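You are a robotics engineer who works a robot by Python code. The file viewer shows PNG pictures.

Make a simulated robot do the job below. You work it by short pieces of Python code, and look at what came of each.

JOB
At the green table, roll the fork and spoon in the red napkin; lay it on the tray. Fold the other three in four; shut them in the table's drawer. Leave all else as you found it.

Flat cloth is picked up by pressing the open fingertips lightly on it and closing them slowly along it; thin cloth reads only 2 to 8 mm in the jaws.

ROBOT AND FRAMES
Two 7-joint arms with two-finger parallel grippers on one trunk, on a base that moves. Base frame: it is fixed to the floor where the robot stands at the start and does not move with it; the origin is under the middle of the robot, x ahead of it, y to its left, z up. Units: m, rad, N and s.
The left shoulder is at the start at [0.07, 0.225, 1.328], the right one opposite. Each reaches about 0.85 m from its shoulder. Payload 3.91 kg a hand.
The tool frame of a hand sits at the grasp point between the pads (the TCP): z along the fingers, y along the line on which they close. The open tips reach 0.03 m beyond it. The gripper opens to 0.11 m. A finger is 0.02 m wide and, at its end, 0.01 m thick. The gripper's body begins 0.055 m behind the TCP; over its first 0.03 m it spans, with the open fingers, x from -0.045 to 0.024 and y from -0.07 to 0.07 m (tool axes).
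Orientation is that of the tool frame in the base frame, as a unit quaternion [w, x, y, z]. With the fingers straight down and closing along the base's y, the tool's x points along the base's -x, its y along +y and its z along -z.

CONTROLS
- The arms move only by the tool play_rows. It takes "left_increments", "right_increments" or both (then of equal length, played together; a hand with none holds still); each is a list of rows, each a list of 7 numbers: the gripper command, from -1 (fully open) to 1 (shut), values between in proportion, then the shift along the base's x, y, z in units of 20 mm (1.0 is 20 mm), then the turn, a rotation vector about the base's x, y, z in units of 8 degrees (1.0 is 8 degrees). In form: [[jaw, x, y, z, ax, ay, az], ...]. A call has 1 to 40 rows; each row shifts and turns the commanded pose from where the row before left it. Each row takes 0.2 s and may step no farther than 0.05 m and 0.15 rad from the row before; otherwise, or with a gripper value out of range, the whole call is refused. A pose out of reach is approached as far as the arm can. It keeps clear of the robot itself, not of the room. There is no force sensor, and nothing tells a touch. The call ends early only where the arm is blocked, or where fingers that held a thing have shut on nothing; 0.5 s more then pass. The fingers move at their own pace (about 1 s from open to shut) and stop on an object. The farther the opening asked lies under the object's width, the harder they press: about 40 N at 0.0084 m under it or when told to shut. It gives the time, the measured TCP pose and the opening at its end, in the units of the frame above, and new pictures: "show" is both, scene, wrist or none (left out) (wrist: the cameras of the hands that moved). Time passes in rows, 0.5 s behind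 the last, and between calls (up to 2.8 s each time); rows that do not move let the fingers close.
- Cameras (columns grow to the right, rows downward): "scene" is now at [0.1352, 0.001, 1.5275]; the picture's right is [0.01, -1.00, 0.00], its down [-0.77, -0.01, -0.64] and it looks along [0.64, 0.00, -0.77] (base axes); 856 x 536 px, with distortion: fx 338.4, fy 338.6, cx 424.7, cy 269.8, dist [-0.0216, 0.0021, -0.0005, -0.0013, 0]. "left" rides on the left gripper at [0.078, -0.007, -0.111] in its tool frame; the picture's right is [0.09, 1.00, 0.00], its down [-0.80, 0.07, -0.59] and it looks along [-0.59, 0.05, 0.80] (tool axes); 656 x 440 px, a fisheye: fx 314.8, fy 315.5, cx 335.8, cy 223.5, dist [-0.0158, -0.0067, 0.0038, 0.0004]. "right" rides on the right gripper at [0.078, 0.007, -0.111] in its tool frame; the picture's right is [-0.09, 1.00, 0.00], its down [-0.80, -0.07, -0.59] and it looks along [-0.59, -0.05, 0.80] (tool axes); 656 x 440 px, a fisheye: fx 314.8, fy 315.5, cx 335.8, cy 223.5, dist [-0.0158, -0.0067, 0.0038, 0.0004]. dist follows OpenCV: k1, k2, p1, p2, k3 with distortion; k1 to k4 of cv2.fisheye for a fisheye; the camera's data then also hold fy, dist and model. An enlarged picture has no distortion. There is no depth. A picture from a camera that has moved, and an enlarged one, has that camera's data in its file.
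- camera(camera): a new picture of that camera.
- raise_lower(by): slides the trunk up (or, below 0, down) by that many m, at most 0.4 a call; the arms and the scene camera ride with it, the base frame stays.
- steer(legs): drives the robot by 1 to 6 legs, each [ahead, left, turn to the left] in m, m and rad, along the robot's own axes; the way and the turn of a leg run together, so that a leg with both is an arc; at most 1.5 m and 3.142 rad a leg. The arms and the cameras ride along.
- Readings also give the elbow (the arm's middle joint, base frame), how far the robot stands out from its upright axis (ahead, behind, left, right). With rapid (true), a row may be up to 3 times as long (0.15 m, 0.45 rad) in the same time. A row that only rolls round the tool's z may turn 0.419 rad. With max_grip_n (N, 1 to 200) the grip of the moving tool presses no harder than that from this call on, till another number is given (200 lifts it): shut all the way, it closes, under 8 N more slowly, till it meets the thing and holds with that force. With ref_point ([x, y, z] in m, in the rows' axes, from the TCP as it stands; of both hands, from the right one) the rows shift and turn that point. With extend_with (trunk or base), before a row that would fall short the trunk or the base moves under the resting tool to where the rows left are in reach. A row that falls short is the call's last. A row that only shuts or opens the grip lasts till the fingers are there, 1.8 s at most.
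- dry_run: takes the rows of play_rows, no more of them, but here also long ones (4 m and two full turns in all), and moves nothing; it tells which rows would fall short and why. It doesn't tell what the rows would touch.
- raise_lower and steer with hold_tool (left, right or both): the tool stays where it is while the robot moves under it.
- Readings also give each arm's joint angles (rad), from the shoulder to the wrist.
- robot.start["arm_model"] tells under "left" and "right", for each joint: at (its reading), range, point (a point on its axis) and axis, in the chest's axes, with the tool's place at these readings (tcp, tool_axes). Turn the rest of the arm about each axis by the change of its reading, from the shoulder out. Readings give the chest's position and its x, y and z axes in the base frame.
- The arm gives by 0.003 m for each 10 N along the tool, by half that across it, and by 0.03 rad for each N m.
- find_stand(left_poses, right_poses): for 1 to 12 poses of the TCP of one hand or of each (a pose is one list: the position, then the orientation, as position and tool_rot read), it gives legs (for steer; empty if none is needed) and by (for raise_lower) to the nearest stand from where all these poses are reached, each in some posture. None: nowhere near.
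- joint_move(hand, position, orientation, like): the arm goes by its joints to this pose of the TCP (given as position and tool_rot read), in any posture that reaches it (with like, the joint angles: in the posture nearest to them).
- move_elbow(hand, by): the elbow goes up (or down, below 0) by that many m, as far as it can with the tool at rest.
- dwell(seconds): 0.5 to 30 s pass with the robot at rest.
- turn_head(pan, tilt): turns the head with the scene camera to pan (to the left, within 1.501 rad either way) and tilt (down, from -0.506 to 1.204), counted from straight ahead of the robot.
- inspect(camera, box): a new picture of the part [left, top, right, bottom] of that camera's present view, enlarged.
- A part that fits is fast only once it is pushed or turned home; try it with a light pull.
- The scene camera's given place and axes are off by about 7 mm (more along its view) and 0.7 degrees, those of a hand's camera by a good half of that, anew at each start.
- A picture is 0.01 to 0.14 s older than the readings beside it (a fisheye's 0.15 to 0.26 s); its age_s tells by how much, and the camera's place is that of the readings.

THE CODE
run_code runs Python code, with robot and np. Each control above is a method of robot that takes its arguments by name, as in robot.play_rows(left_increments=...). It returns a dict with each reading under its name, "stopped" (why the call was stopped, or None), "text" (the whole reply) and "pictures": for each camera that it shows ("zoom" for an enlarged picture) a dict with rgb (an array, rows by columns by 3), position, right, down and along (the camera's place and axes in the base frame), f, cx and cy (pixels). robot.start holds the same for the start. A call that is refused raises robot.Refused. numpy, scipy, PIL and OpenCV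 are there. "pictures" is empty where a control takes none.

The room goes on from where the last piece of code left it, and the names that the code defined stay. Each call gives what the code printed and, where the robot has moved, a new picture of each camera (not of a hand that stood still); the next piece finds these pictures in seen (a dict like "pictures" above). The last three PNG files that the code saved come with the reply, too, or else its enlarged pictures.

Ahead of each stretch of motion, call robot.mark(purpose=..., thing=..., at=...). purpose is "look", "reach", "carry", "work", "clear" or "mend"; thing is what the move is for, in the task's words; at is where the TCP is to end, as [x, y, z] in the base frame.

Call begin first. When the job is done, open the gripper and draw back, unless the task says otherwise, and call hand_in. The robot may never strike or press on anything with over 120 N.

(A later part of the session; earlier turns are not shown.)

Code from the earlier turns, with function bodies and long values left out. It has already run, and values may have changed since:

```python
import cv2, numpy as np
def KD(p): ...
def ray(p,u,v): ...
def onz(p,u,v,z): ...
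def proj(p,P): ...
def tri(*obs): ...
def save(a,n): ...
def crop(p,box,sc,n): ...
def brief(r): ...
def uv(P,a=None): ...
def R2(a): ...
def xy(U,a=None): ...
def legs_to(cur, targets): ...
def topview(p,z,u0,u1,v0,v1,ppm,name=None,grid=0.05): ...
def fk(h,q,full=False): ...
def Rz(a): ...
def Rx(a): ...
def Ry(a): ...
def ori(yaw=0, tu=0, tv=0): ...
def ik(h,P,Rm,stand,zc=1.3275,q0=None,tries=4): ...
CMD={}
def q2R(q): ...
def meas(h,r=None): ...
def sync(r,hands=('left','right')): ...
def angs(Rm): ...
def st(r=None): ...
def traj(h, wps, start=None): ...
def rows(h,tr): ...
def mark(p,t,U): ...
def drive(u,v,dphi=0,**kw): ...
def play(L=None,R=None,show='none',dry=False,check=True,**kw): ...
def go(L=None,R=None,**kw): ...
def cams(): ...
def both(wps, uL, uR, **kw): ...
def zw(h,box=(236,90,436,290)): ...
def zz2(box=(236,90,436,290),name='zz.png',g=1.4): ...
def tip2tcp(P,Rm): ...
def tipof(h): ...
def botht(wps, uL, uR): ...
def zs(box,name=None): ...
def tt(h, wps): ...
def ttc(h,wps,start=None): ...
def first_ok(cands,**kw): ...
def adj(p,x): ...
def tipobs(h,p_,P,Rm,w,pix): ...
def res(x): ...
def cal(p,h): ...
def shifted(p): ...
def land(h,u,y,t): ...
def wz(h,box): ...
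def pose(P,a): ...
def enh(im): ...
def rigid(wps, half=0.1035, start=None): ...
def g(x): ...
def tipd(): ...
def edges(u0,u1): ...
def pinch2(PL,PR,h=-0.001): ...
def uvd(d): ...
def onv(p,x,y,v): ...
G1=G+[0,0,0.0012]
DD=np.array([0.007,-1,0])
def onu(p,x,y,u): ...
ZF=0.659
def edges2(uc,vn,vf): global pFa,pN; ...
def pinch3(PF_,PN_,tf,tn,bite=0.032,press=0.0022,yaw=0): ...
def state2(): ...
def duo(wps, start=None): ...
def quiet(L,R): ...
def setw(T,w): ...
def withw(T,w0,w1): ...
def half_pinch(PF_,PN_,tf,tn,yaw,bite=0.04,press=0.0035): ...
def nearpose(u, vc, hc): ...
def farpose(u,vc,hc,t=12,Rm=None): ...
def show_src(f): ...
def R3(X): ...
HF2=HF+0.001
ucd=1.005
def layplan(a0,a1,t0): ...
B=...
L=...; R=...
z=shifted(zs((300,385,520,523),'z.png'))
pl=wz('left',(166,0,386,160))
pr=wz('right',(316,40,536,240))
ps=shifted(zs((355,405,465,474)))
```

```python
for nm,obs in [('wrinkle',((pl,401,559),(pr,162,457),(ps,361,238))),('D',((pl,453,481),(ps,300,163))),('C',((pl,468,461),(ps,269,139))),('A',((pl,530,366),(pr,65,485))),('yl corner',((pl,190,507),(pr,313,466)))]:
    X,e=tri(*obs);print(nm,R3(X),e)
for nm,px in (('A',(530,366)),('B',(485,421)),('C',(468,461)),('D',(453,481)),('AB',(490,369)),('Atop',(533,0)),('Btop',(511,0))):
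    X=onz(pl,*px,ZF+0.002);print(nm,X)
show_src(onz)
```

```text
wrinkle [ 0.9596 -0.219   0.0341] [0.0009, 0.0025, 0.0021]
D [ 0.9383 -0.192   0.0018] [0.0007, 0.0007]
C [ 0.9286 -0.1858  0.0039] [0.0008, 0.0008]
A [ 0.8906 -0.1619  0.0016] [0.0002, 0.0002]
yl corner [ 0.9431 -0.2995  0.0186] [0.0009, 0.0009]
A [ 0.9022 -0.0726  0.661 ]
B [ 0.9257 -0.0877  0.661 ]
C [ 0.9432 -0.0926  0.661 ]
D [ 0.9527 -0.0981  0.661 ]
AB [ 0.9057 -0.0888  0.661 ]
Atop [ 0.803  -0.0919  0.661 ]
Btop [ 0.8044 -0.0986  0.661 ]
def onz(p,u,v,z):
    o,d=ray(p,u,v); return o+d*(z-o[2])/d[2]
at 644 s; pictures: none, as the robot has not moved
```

```python
tb=25;Rb_=ori(90,tb)
def bp(u,vc,hc,Rm=Rb_):
    t=np.radians(tb);return tip2tcp((u,vc+0.01*np.cos(t),ZF+hc+0.01*np.sin(t)),Rm)
mark('reach','blue napkin',tuple(bp(0.876,-0.170,0)))
L=traj('left',[(8,(0.885,-0.208,0.80),ori(60,21),0.006),(5,bp(0.876,-0.178,0.05),Rb_,0.004),(4,bp(0.876,-0.170,0.012),None,0.004)])
r=go(L)
pl=wz('left',(186,60,486,300));save(np.clip(pl['rgb']*1.5,0,255),'l.png')
a=topview(pl,ZF+0.002,0.76,0.98,-0.24,-0.13,5000,None,0.01);save(np.clip(a*1.5,0,255),'t.png')
```

```text
left rows 17 max step 0.0149 0.132
every row is in reach
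NOTE ["left joints allow a turn about the tool's z of: [5.585, -0.175]"]
t 647.6 stop None stand [ 1.016 -0.486] 0.004 chest z 1.3276
  left [ 0.8754 -0.1728  0.7016] [90.1 25.   0.3] err mm [-0.6  0.9 -0.8] w 0.0047 q [-0.53 -0.06 -0.22  1.6   0.27 -0.63 -0.08] elb [ 0.82 -0.56  1.06]
  right [ 1.1066 -0.2049  0.8586] [-179.9   11.9   22.1] err mm [-0.9 -0.7 -0.4] w 0.018 q [ 0.39  1.   -1.29  2.14 -0.58 -0.68  0.41] elb [ 1.48 -0.34  1.16]
at 648 s; pictures: scene, left, l.png, t.png
```

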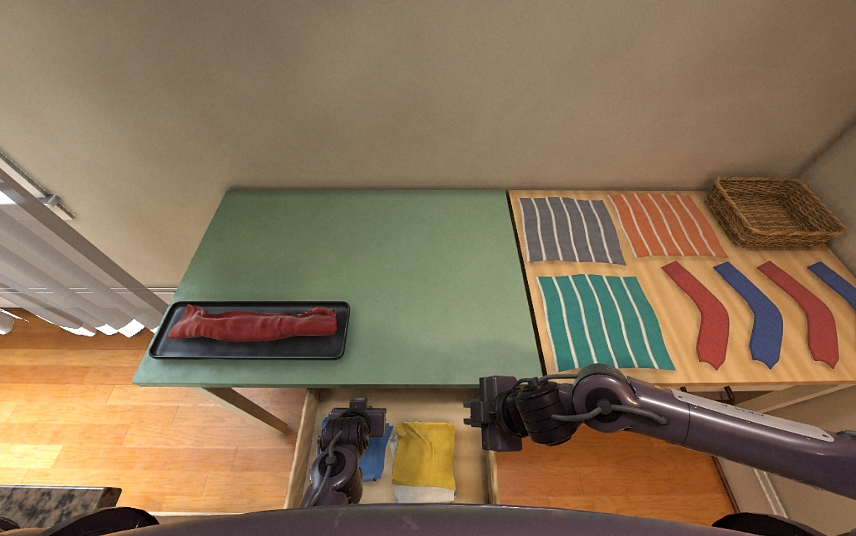

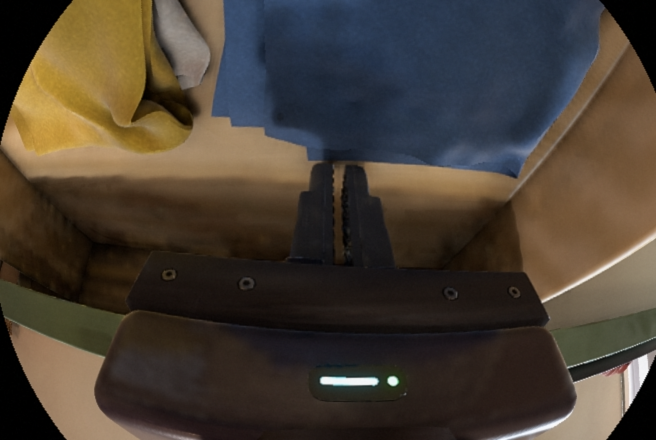

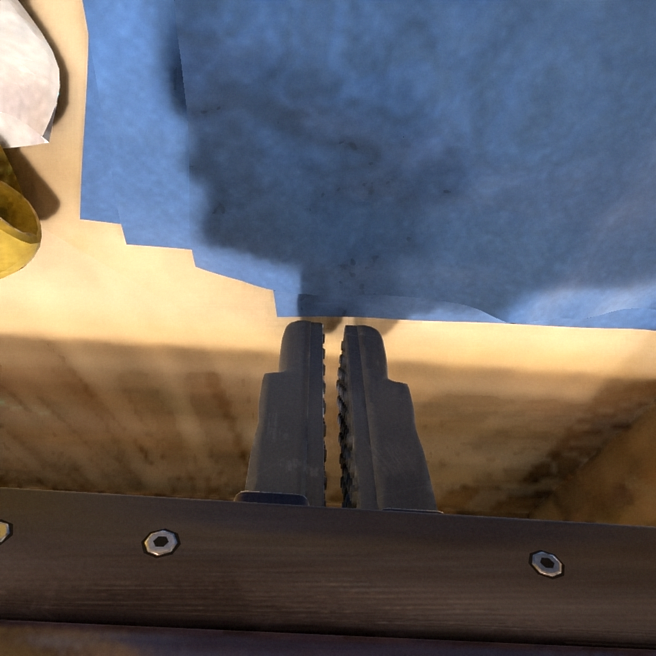

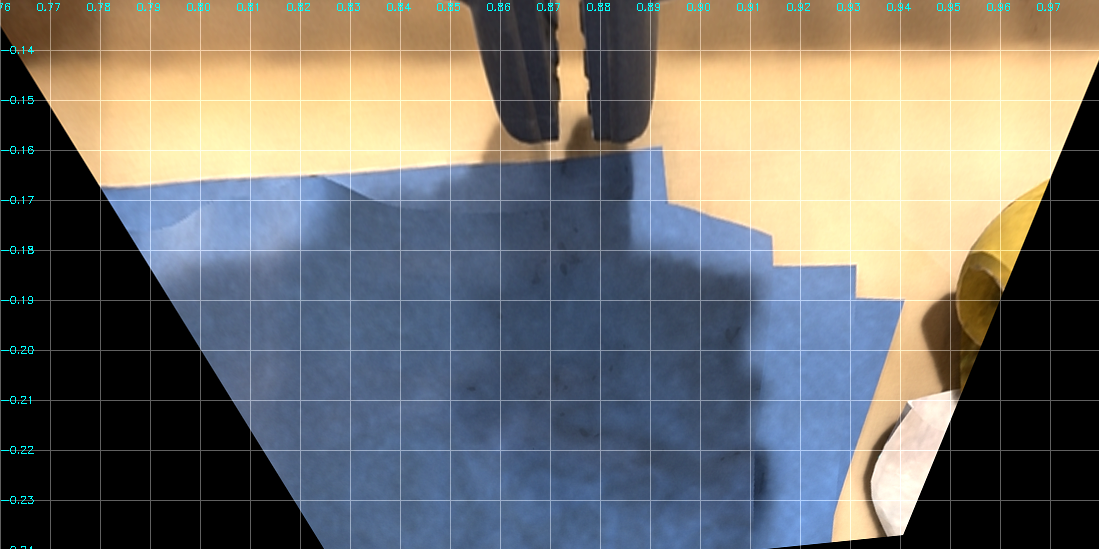

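```python
mark('work','blue napkin',tuple(bp(0.903,-0.175,0)))
L=traj('left',[(3,bp(0.878,-0.1695,-0.0012),None,0.004),(1,None,None,None),(5,bp(0.891,-0.1725,-0.0012),None,0.004)])
r=go(L)
def bluelook():
    global pl
    pl=wz('left',(156,0,556,300));save(np.clip(pl['rgb']*1.5,0,255),'l.png')
    a=topview(pl,ZF+0.002,0.76,0.98,-0.27,-0.13,5000,None,0.01);save(np.clip(a*1.5,0,255),'t.png')
bluelook()
```

```text
left rows 9 max step 0.0069 0.0
every row is in reach
NOTE ["left joints allow a turn about the tool's z of: [5.585, 0.0]"]
t 649.7 stop None stand [ 1.016 -0.486] 0.004 chest z 1.3277
  left [ 0.8896 -0.1727  0.6943] [90.1 25.6  0.5] err mm [-1.4  3.4  5.1] w 0.0045 q [-0.51 -0.08 -0.25  1.55  0.31 -0.59 -0.09] elb [ 0.82 -0.55  1.06]
  right [ 1.1067 -0.2051  0.8585] [179.9  12.   22.1] err mm [-0.8 -0.9 -0.5] w 0.018 q [ 0.39  1.   -1.29  2.14 -0.58 -0.68  0.41] elb [ 1.48 -0.34  1.16]
at 650 s; pictures: scene, left, l.png, t.png
```

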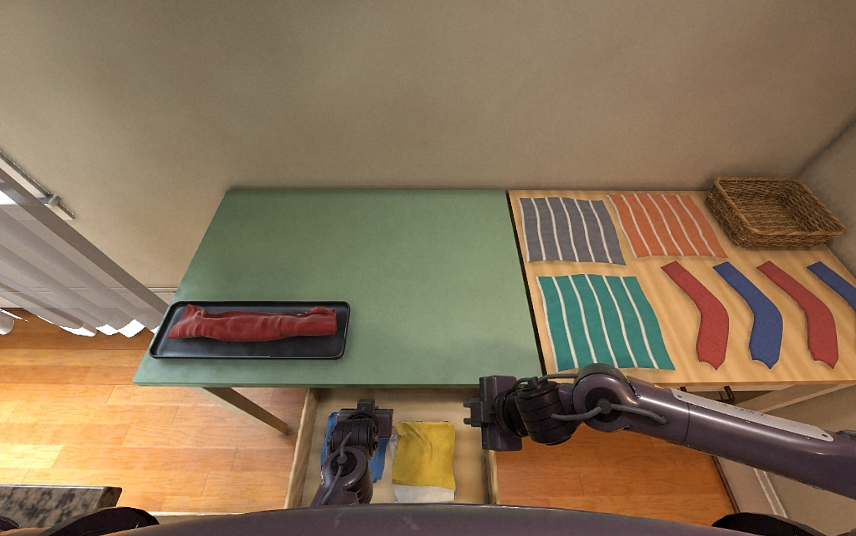

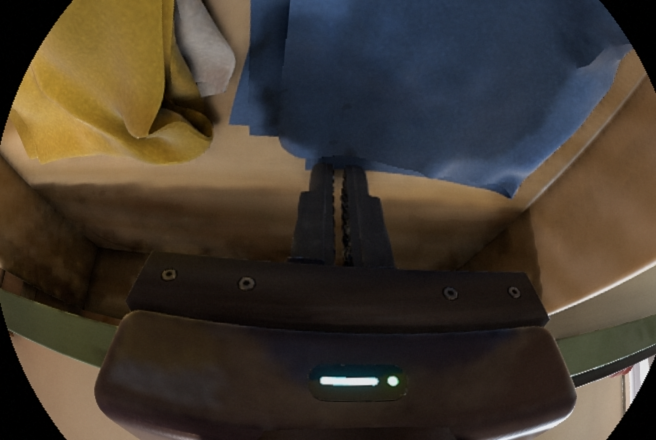

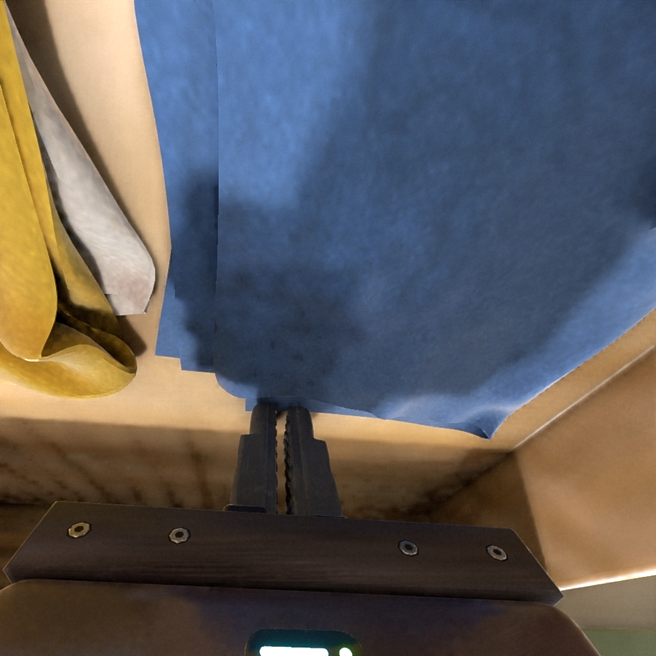

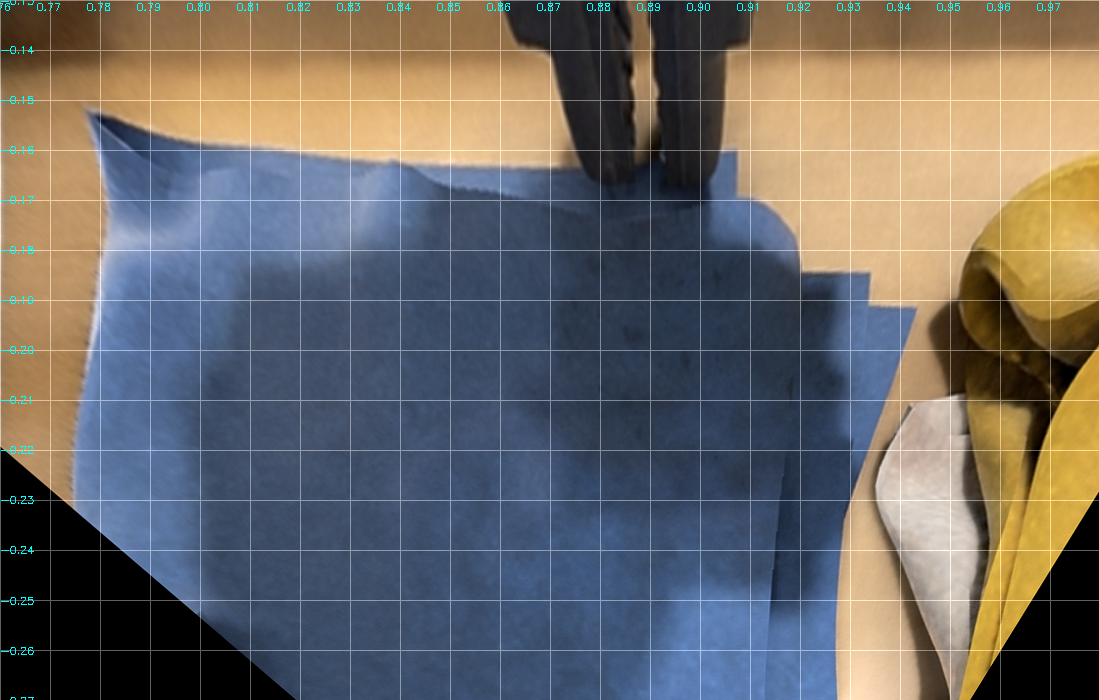

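```python
L=traj('left',[(2,bp(0.894,-0.1735,0.0008),None,0.004),(5,bp(0.904,-0.179,0.0008),None,0.004)])
r=go(L);bluelook()
```

```text
left rows 7 max step 0.0027 0.0
every row is in reach
NOTE ["left joints allow a turn about the tool's z of: [5.76, 0.0]"]
t 651.4 stop None stand [ 1.016 -0.486] 0.004 chest z 1.3276
  left [ 0.9031 -0.1798  0.6944] [90.1 25.4  0.4] err mm [-0.9  2.9  3.2] w 0.0046 q [-0.52 -0.09 -0.28  1.54  0.34 -0.57 -0.11] elb [ 0.83 -0.55  1.06]
  right [ 1.1068 -0.2051  0.8586] [-179.9   11.9   22.1] err mm [-0.7 -0.9 -0.4] w 0.018 q [ 0.39  1.   -1.29  2.14 -0.58 -0.68  0.41] elb [ 1.48 -0.34  1.16]
at 651 s; pictures: scene, left, l.png, t.png
```

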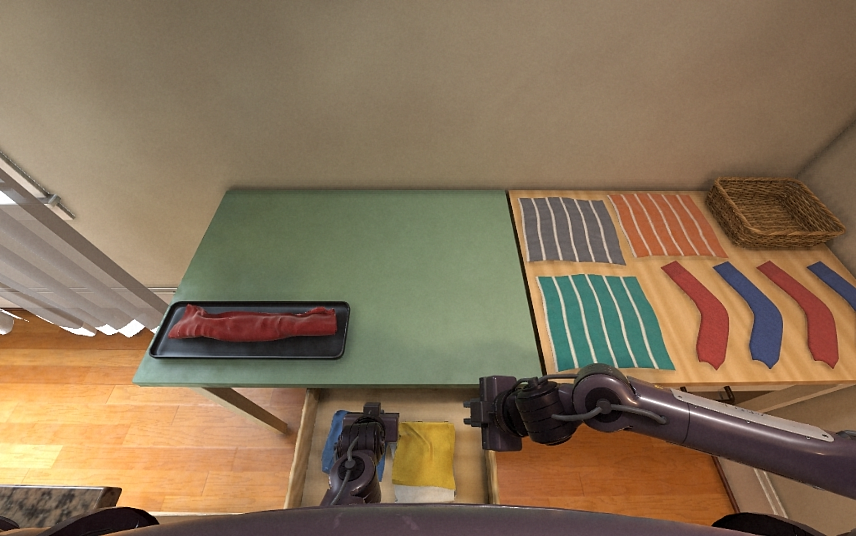

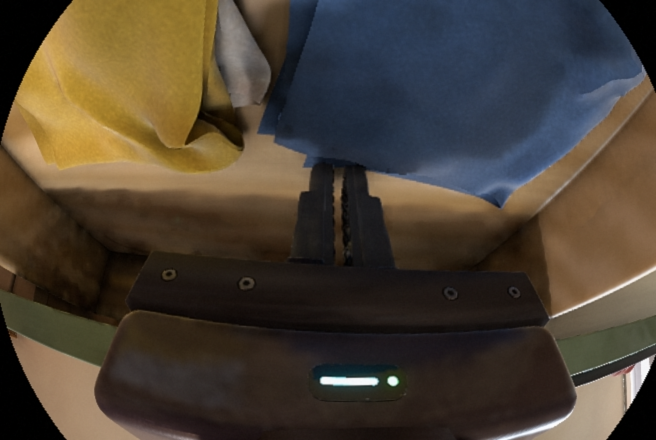

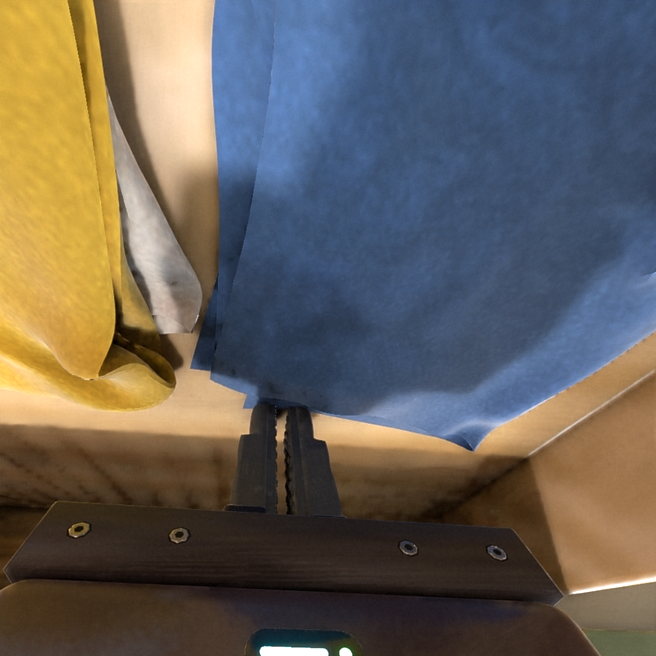

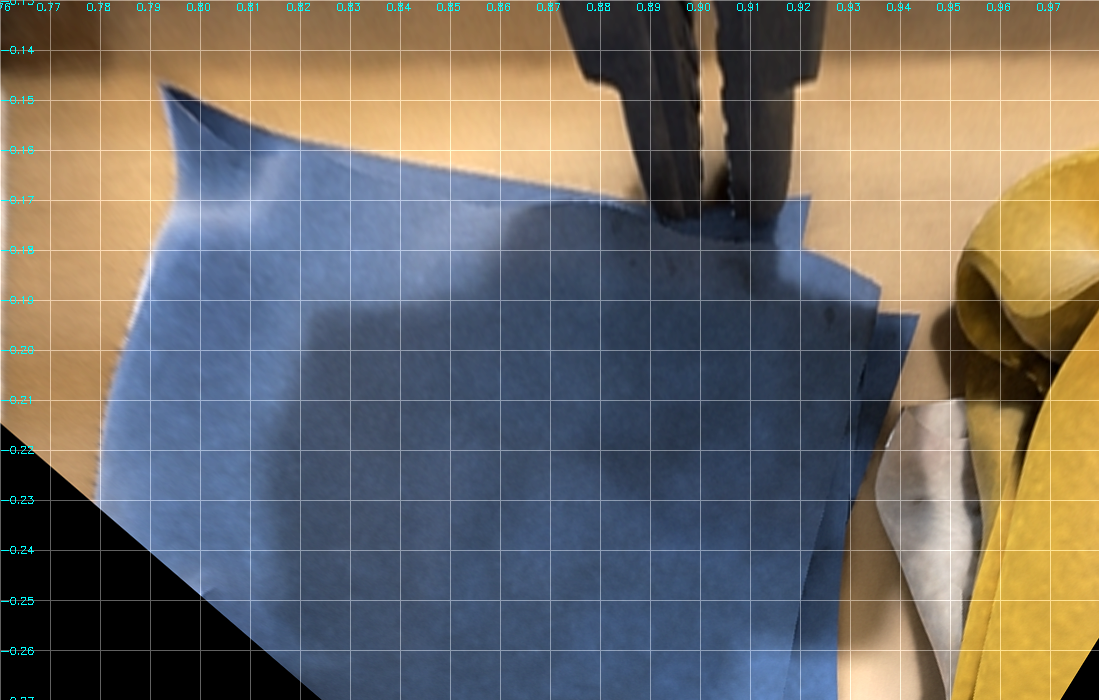

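```python
Rl=ori(0,50)
mark('clear','blue napkin',(0.945,-0.265,0.81))
cands=[]
for tt_,ve in ((50,-0.265),(42,-0.26),(35,-0.255)):
    L=traj('left',[(3,bp(0.904,-0.177,0.025),None,0.004),(4,(0.908,-0.205,0.775),ori(80,26),0.012),(10,(0.945,ve,0.815),ori(0,tt_),0.032)])
    d=play(L,None,dry=True);cands.append((L,'every row' in d['text']))
L=[c for c,ok in cands if ok][0]
r=go(L)
z=shifted(zs((300,385,520,523),'z.png'))
a=topview(z,ZF+0.006,0.74,1.17,-0.39,-0.10,2500,'t.png',0.02)
```

```text
left rows 17 max step 0.0189 0.145
every row is in reach
left rows 17 max step 0.0189 0.142
every row is in reach
left rows 17 max step 0.0189 0.14
every row is in reach
left rows 17 max step 0.0189 0.145
every row is in reach
NOTE ["left joints allow a turn about the tool's z of: [1.745, -3.491]"]
t 655.3 stop None stand [ 1.016 -0.486] 0.004 chest z 1.3274
  left [ 0.9441 -0.2648  0.8143] [-0.2 50.1 -0.2] err mm [-0.9  0.2 -0.7] w 0.0305 q [-0.67  0.34 -0.95  1.83  0.96 -0.18 -1.45] elb [ 0.71 -0.59  1.1 ]
  right [ 1.1064 -0.2048  0.8586] [-179.9   11.9   22.1] err mm [-1.1 -0.5 -0.4] w 0.018 q [ 0.39  1.   -1.29  2.14 -0.59 -0.68  0.41] elb [ 1.48 -0.34  1.16]
at 655 s; pictures: scene, left, z.png, t.png
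```

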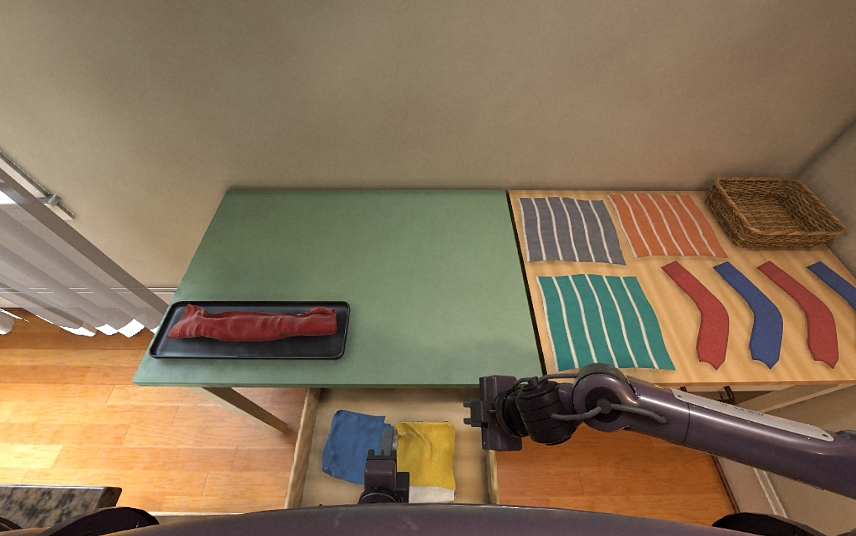

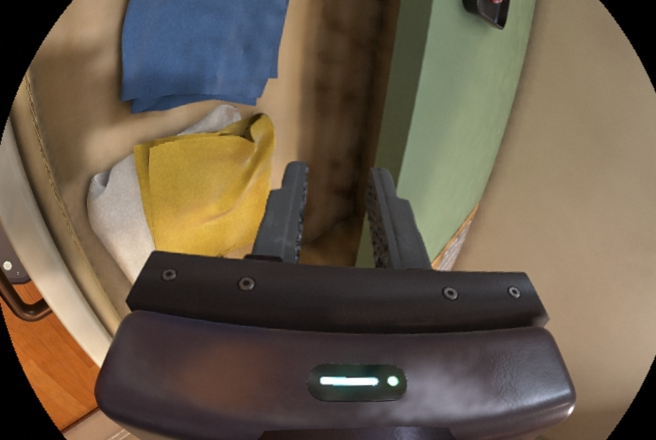

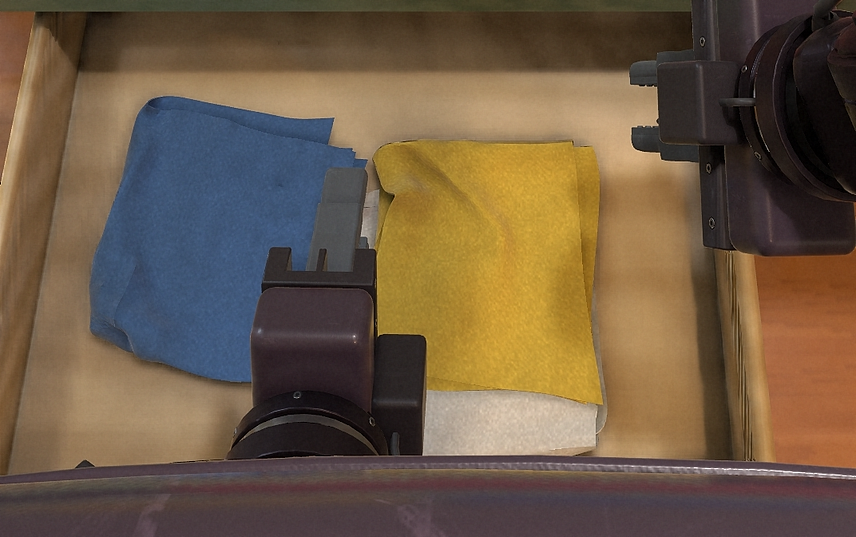

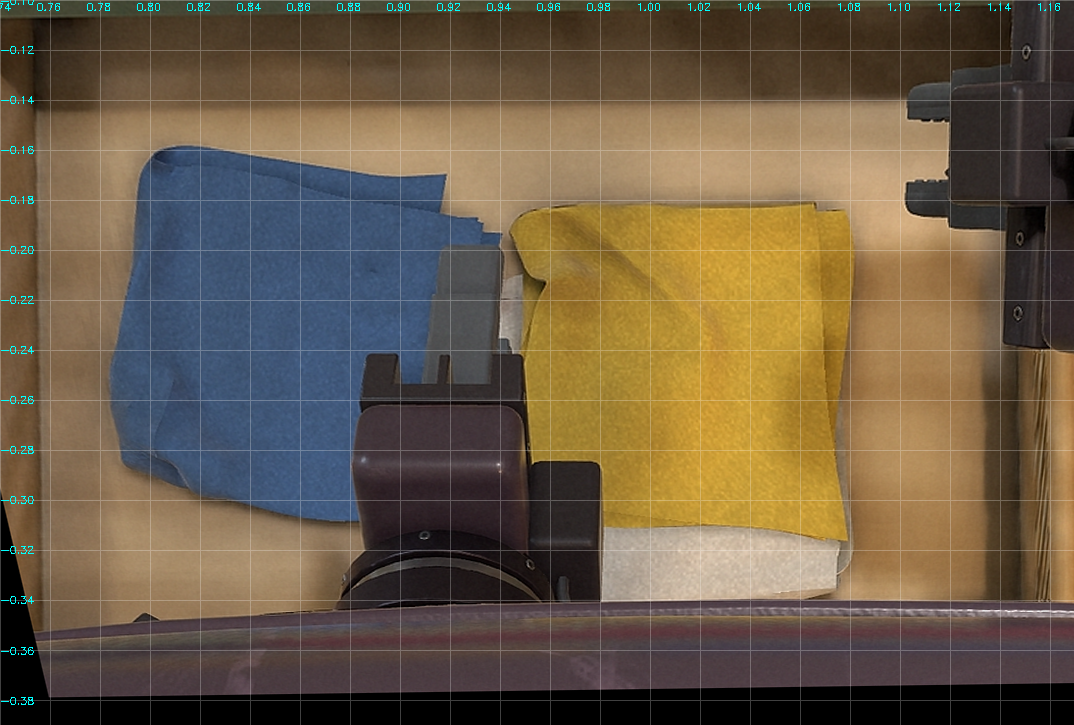

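```python
mark('reach','drawer',(0.952,-0.44,0.7007))
r=drive(1.016,-0.68,0.004)
P0=CMD['left'][0];print(P0,G1,DD)
zl=Rl[:,2]
PG=np.array([0.951,-0.440,0.7007])
L=traj('left',[(5,PG-0.05*zl+[0,0,0.005],Rl,0.032),(2,PG-0.035*zl,None,None)])
Lfull=L+traj('left',[(4,PG,None,None),(14,np.array(G1)+[0,0.004,0],None,0)],start=L[-1])
d=play(Lfull,None,dry=True)
z=shifted(zs((300,340,520,478),'z.png'))
```

```text
t 657.4 stop None stand [ 1.02  -0.686] 0.002 chest z 1.3274
  left [ 0.9441 -0.4589  0.8144] [ 0.  50.  -0.1] err mm [0. 0. 0.] w 0.0305 q [-0.67  0.34 -0.95  1.84  0.96 -0.18 -1.44] elb [ 0.71 -0.78  1.1 ]
  right [ 1.1066 -0.3993  0.8586] [179.9  11.9  22. ] err mm [0. 0. 0.] w 0.018 q [ 0.39  1.   -1.29  2.14 -0.59 -0.68  0.41] elb [ 1.48 -0.54  1.16]
[ 0.9441 -0.4589  0.8144] [ 0.9495 -0.1602  0.6999] [ 0.007 -1.     0.   ]
left rows 25 max step 0.0301 0.0
every row is in reach
at 657 s; pictures: scene, right, left, z.png
```

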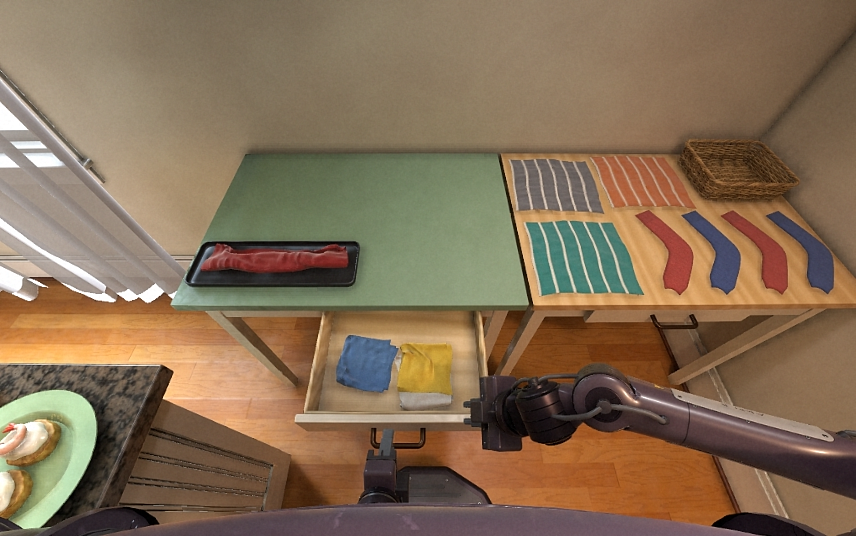

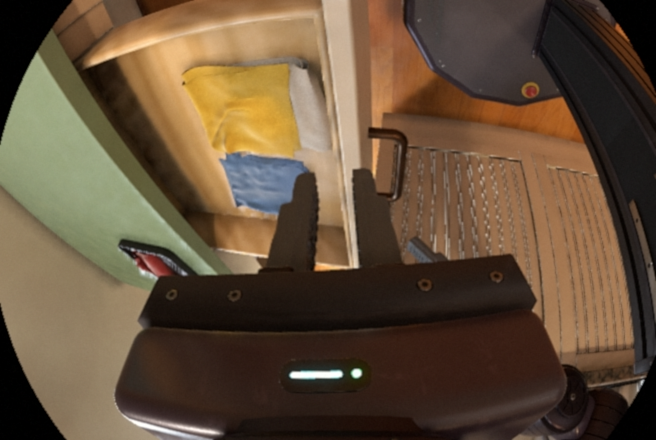

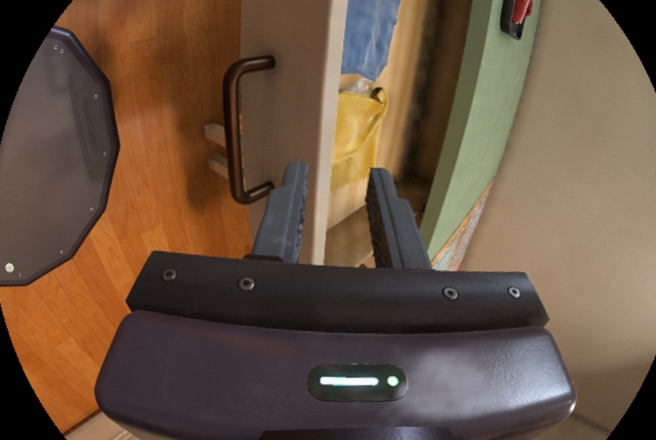

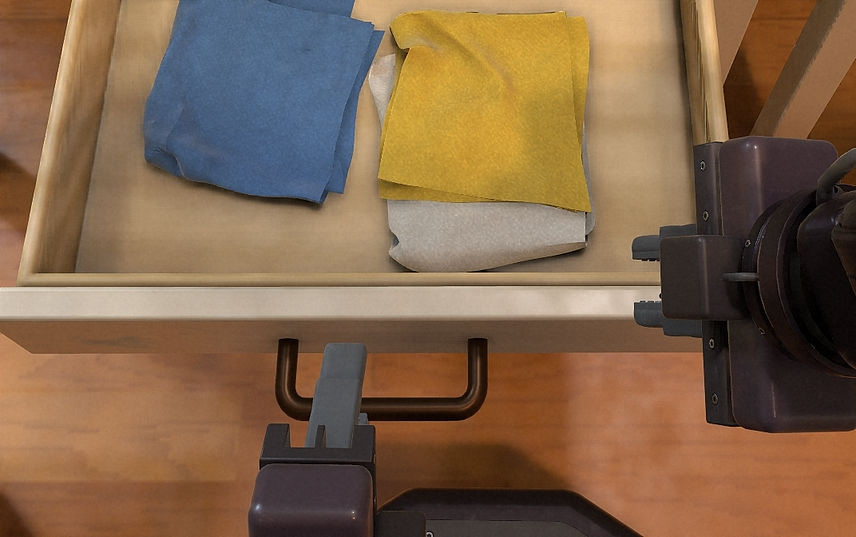

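```python
pl=wz('left',(166,40,346,220));pr=wz('right',(330,105,450,225))
save(np.clip(np.hstack([pl['rgb'],pr['rgb']])*1.5,0,255),'zz.png')
PH=np.array([0.952,-0.432,0.691])
for p in (pl,pr,z):
    print([np.round(proj(p,np.array([np.r_[xy((u,PH[1])),PH[2]]]))[0],1) for u in (0.92,0.952,0.985)])
```

```text
[array([294.7, 278.2]), array([311.6, 414.6]), array([326.2, 532.3])]
[array([344.4, 469.7]), array([356.1, 382.8]), array([370.1, 277.8])]
[array([321.7, 409.7]), array([378.1, 410.5]), array([436.3, 411.2])]
at 657 s; pictures: zz.png
```

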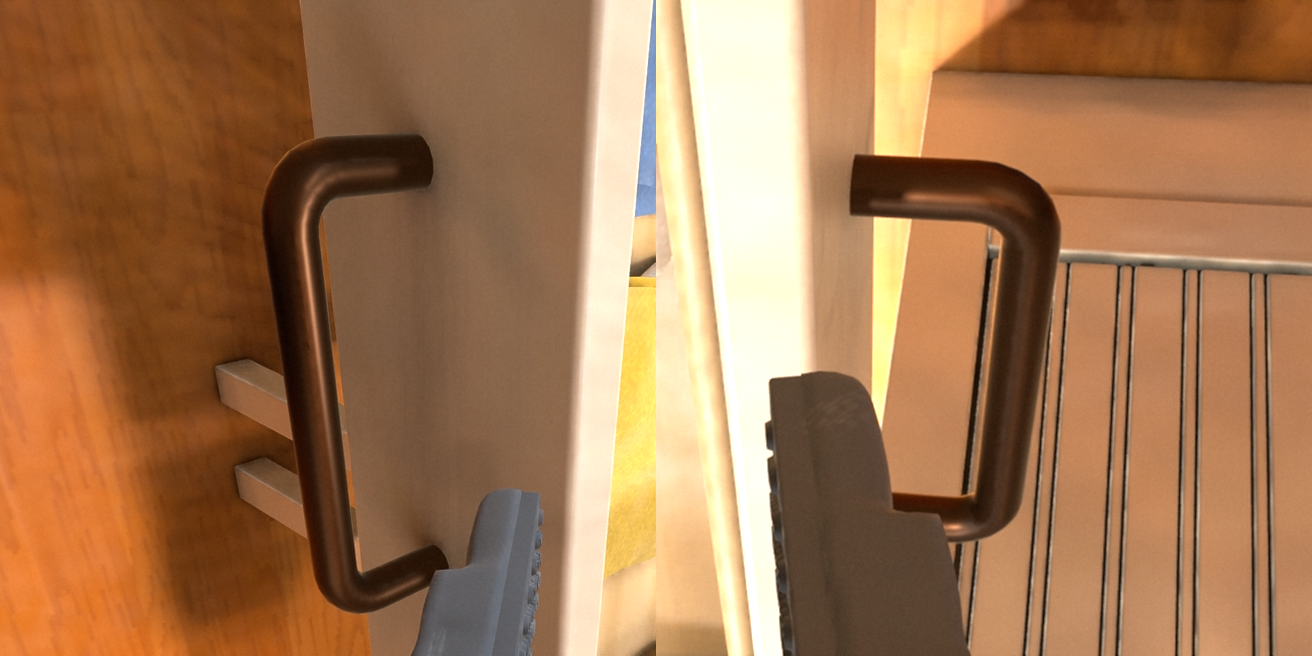

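```python
PG=np.array([0.952,-0.441,0.6995])
L=traj('left',[(5,PG-0.045*zl+[0,0,0.004],Rl,0.032),(4,PG,None,None),(1,None,None,None),(1,None,None,0.0),(1,None,None,None)])
r=go(L,max_grip_n=40)
save(zw('left',(216,70,456,310)),'l.png')
```

```text
left rows 12 max step 0.0219 0.0
every row is in reach
NOTE ["left joints allow a turn about the tool's z of: [2.793, -1.92]"]
t 660.5 stop None stand [ 1.02  -0.686] 0.002 chest z 1.3274
  left [ 0.9522 -0.4398  0.7009] [ 0.4 50.1 -0.1] err mm [0.2 1.2 1.4] w 0.0117 q [-0.49  0.17 -0.88  1.33  0.82 -0.04 -1.21] elb [ 0.76 -0.74  1.06]
  right [ 1.1067 -0.3987  0.8585] [179.9  11.9  22. ] err mm [ 0.2  0.6 -0.1] w 0.018 q [ 0.39  1.   -1.29  2.14 -0.58 -0.68  0.41] elb [ 1.48 -0.54  1.16]
at 661 s; pictures: scene, left, l.png
```

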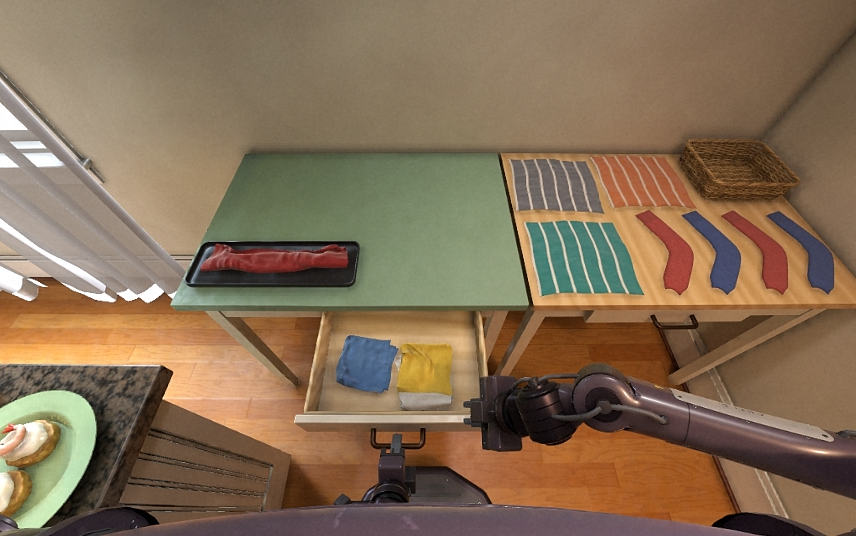

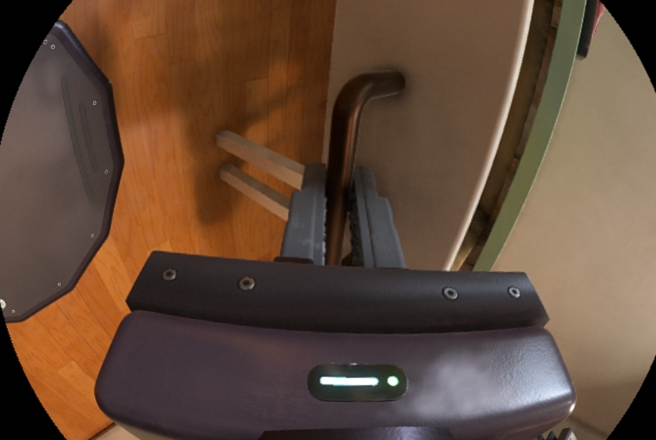

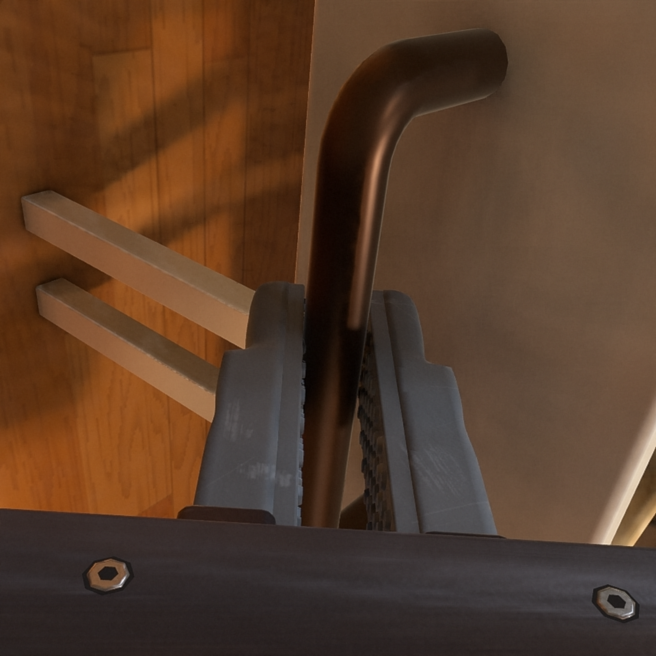

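```python
mark('work','drawer',(0.950,-0.160,0.700))
PE=np.array([0.950,-0.157,0.7000]);n=22
s=np.linspace(0,1,n+1)[1:];s=s*s*(3-2*s)
L=[[PG+(PE-PG)*k,Rl,0.0] for k in s]
r=go(L,max_grip_n=60)
zs((330,270,500,376),'z.png');save(zw('left',(286,0,626,300)),'l.png')
```

```text
left rows 22 max step 0.0193 0.0
every row is in reach
NOTE ["left joints allow a turn about the tool's z of: [4.014, -0.698]"]
t 665.2 stop None stand [ 1.02  -0.686] 0.002 chest z 1.3274
  left [ 0.9486 -0.1606  0.701 ] [ 0.6 50.1  0. ] err mm [-1.4 -3.6  1. ] w 0.0117 q [ 0.14 -0.02 -0.68  0.87  0.46 -0.23 -1.14] elb [ 0.81 -0.56  1.03]
  right [ 1.1064 -0.3993  0.8587] [179.9  12.   22. ] err mm [-0.2 -0.1  0.1] w 0.018 q [ 0.39  1.   -1.29  2.14 -0.58 -0.68  0.41] elb [ 1.48 -0.54  1.16]
at 665 s; pictures: scene, left, z.png, l.png
```

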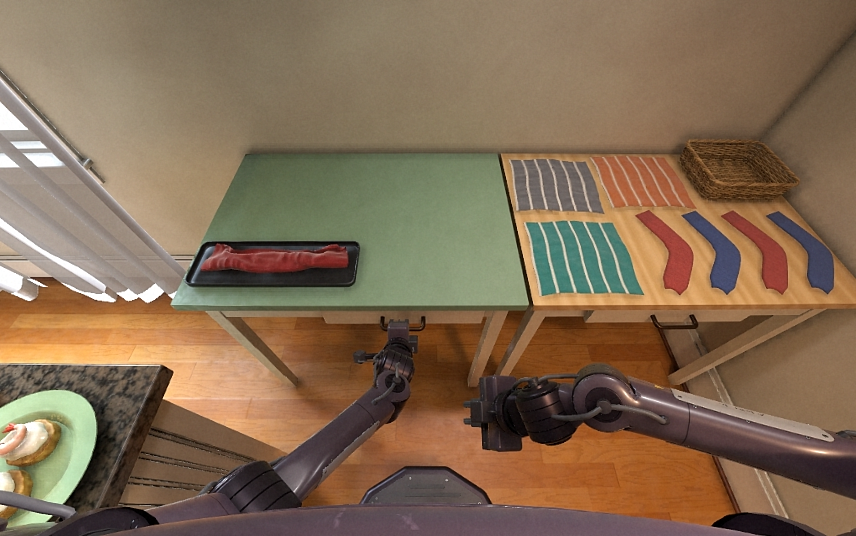

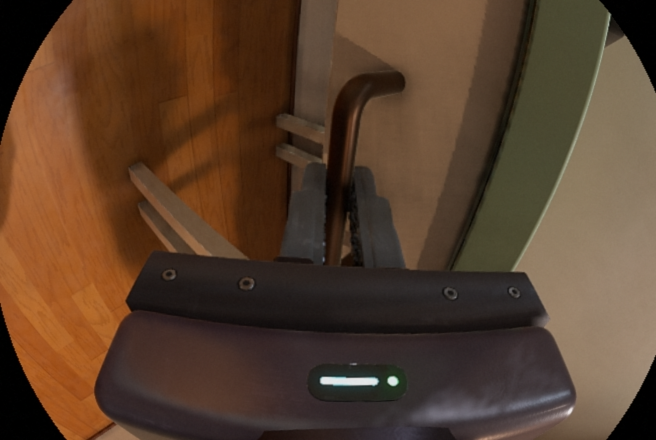

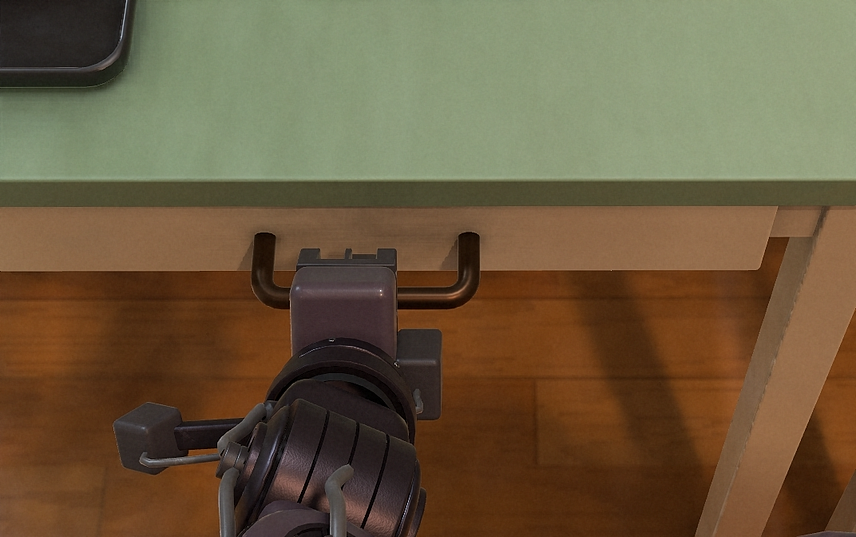

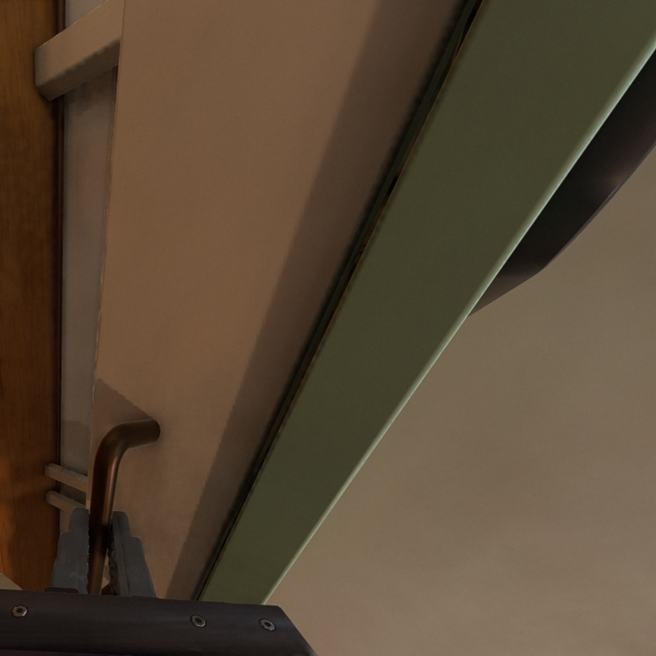

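```python
r=go(traj('left',[(3,PE+[-0.0005,0.004,0.0005],None,None)]))
```

```text
left rows 3 max step 0.0014 0.0
every row is in reach
NOTE ["left joints allow a turn about the tool's z of: [4.014, -0.698]"]
t 665.9 stop None stand [ 1.02  -0.686] 0.002 chest z 1.3274
  left [ 0.9486 -0.159   0.701 ] [ 0.6 49.9  0. ] err mm [-0.9 -6.   0.5] w 0.0117 q [ 0.14 -0.02 -0.68  0.86  0.45 -0.23 -1.14] elb [ 0.81 -0.56  1.03]
  right [ 1.1065 -0.3996  0.8587] [179.9  12.   22. ] err mm [-0.  -0.3  0.1] w 0.018 q [ 0.39  1.   -1.29  2.14 -0.58 -0.68  0.41] elb [ 1.48 -0.54  1.16]
at 666 s; pictures: scene
```

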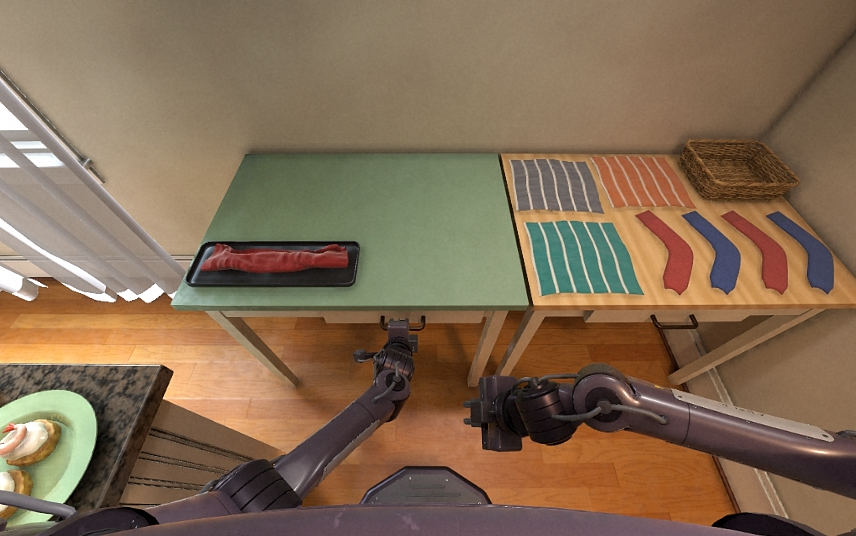

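```python
PR=np.array([0.9488,-0.1595,0.7008])
mark('clear','drawer',(0.86,-0.38,0.86))
L=traj('left',[(2,PR,None,0.016),(2,None,None,0.032),(1,None,None,None),(4,PR-0.05*zl,None,0.032),(9,(0.86,-0.38,0.86),ori(0,25),0.11)])
R=traj('right',[(9,None,None,None),(9,None,None,0.11)])
r=go(L,R)
z=shifted(zs((160,140,540,378),'z.png'))
z2=shifted(zs((175,225,375,300),'z2.png'))
pl=wz('left',(236,0,656,330));save(np.clip(pl['rgb']*1.3,0,255),'l.png')
```

```text
left rows 18 max step 0.0361 0.048
right rows 18 max step 0.0 0.0
every row is in reach
NOTE ["left joints allow a turn about the tool's z of: [4.363, -1.396]", "right joints allow a turn about the tool's z of: [3.665, -3.84]"]
t 670.0 stop None stand [ 1.02  -0.686] 0.002 chest z 1.3274
  left [ 0.8597 -0.3794  0.8603] [ 0.2 25.1 -0.2] err mm [-0.3  0.6  0.3] w 0.11 q [-0.59  0.48 -0.54  2.19  0.5  -1.06 -1.34] elb [ 0.66 -0.75  1.09]
  right [ 1.106  -0.399   0.8587] [179.9  11.9  22. ] err mm [-0.6  0.3  0.1] w 0.1097 q [ 0.39  1.   -1.28  2.14 -0.59 -0.68  0.41] elb [ 1.48 -0.54  1.16]
at 670 s; pictures: scene, right, left, z.png, z2.png, l.png
```

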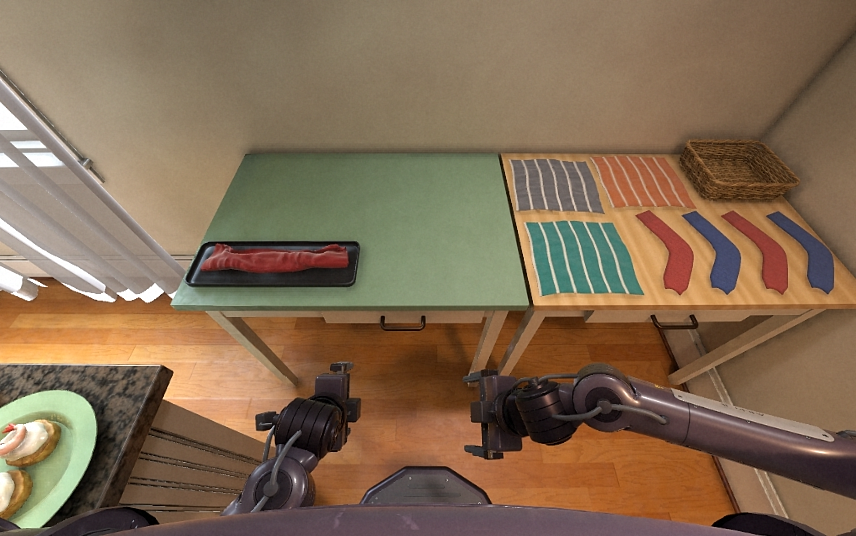

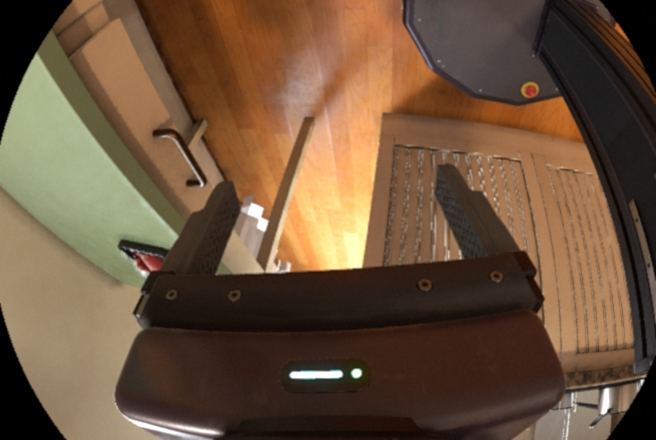

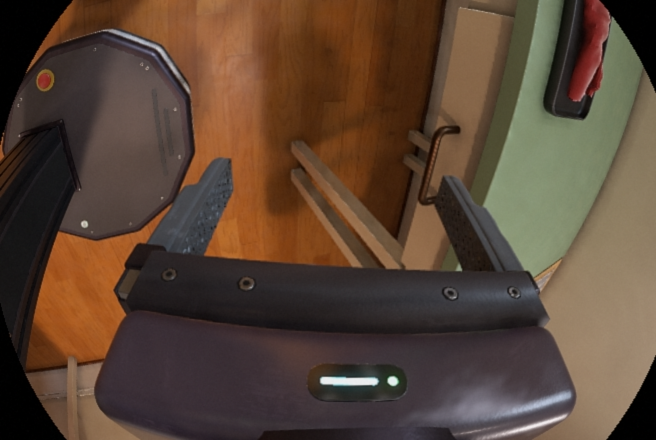

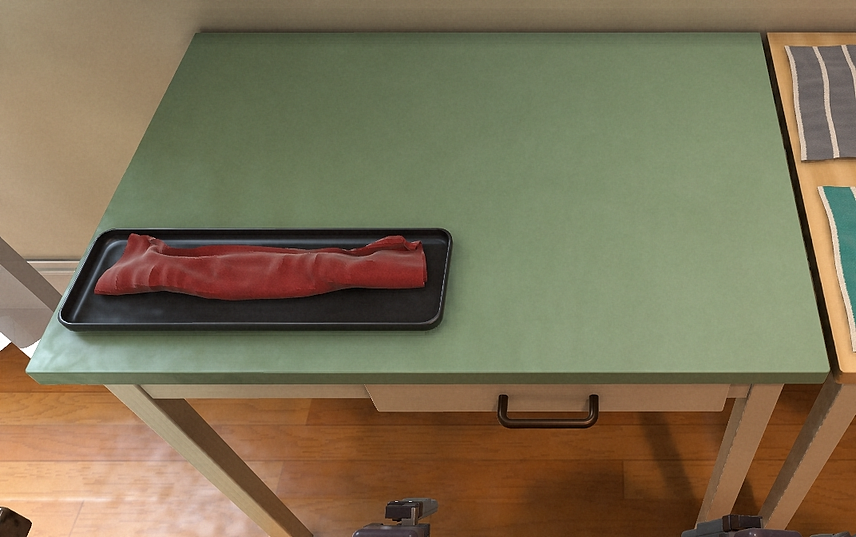

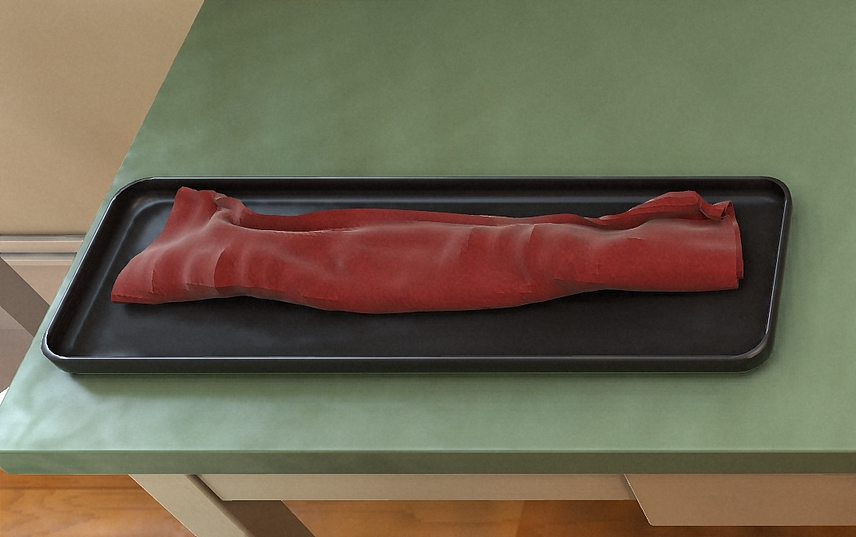

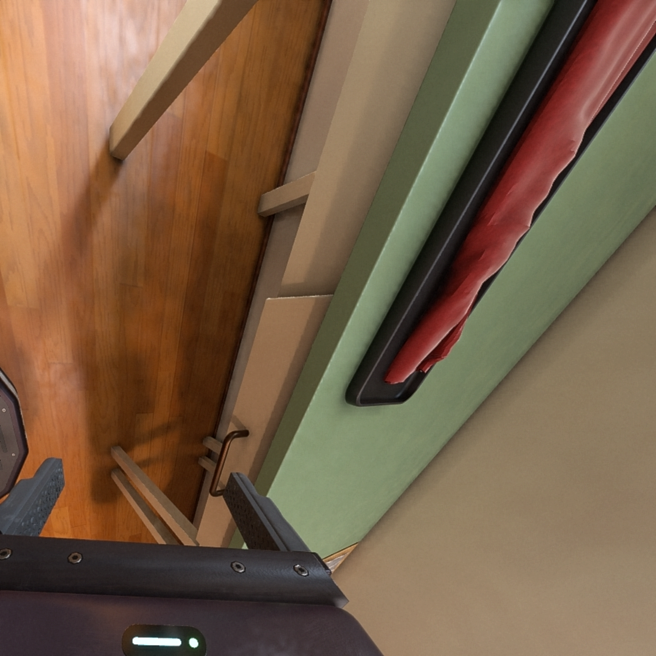

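```python
zh=shifted(zs((370,300,440,344)));pr=wz('right',(135,110,225,200))
ims=[]
for p in (zh,pr):
    im=p['rgb'].copy()
    for u in (0.92,0.9495,0.98):
        q=proj(p,np.array([np.r_[xy((u,-0.151)),0.691]]))[0];cv2.circle(im,(int(q[0]),int(q[1])),4,(0,255,0),-1)
    ims.append(cv2.resize(im,(int(im.shape[1]*537/im.shape[0]),537)))
save(np.hstack(ims),'h.png')
```

```text
at 670 s; pictures: h.png
```

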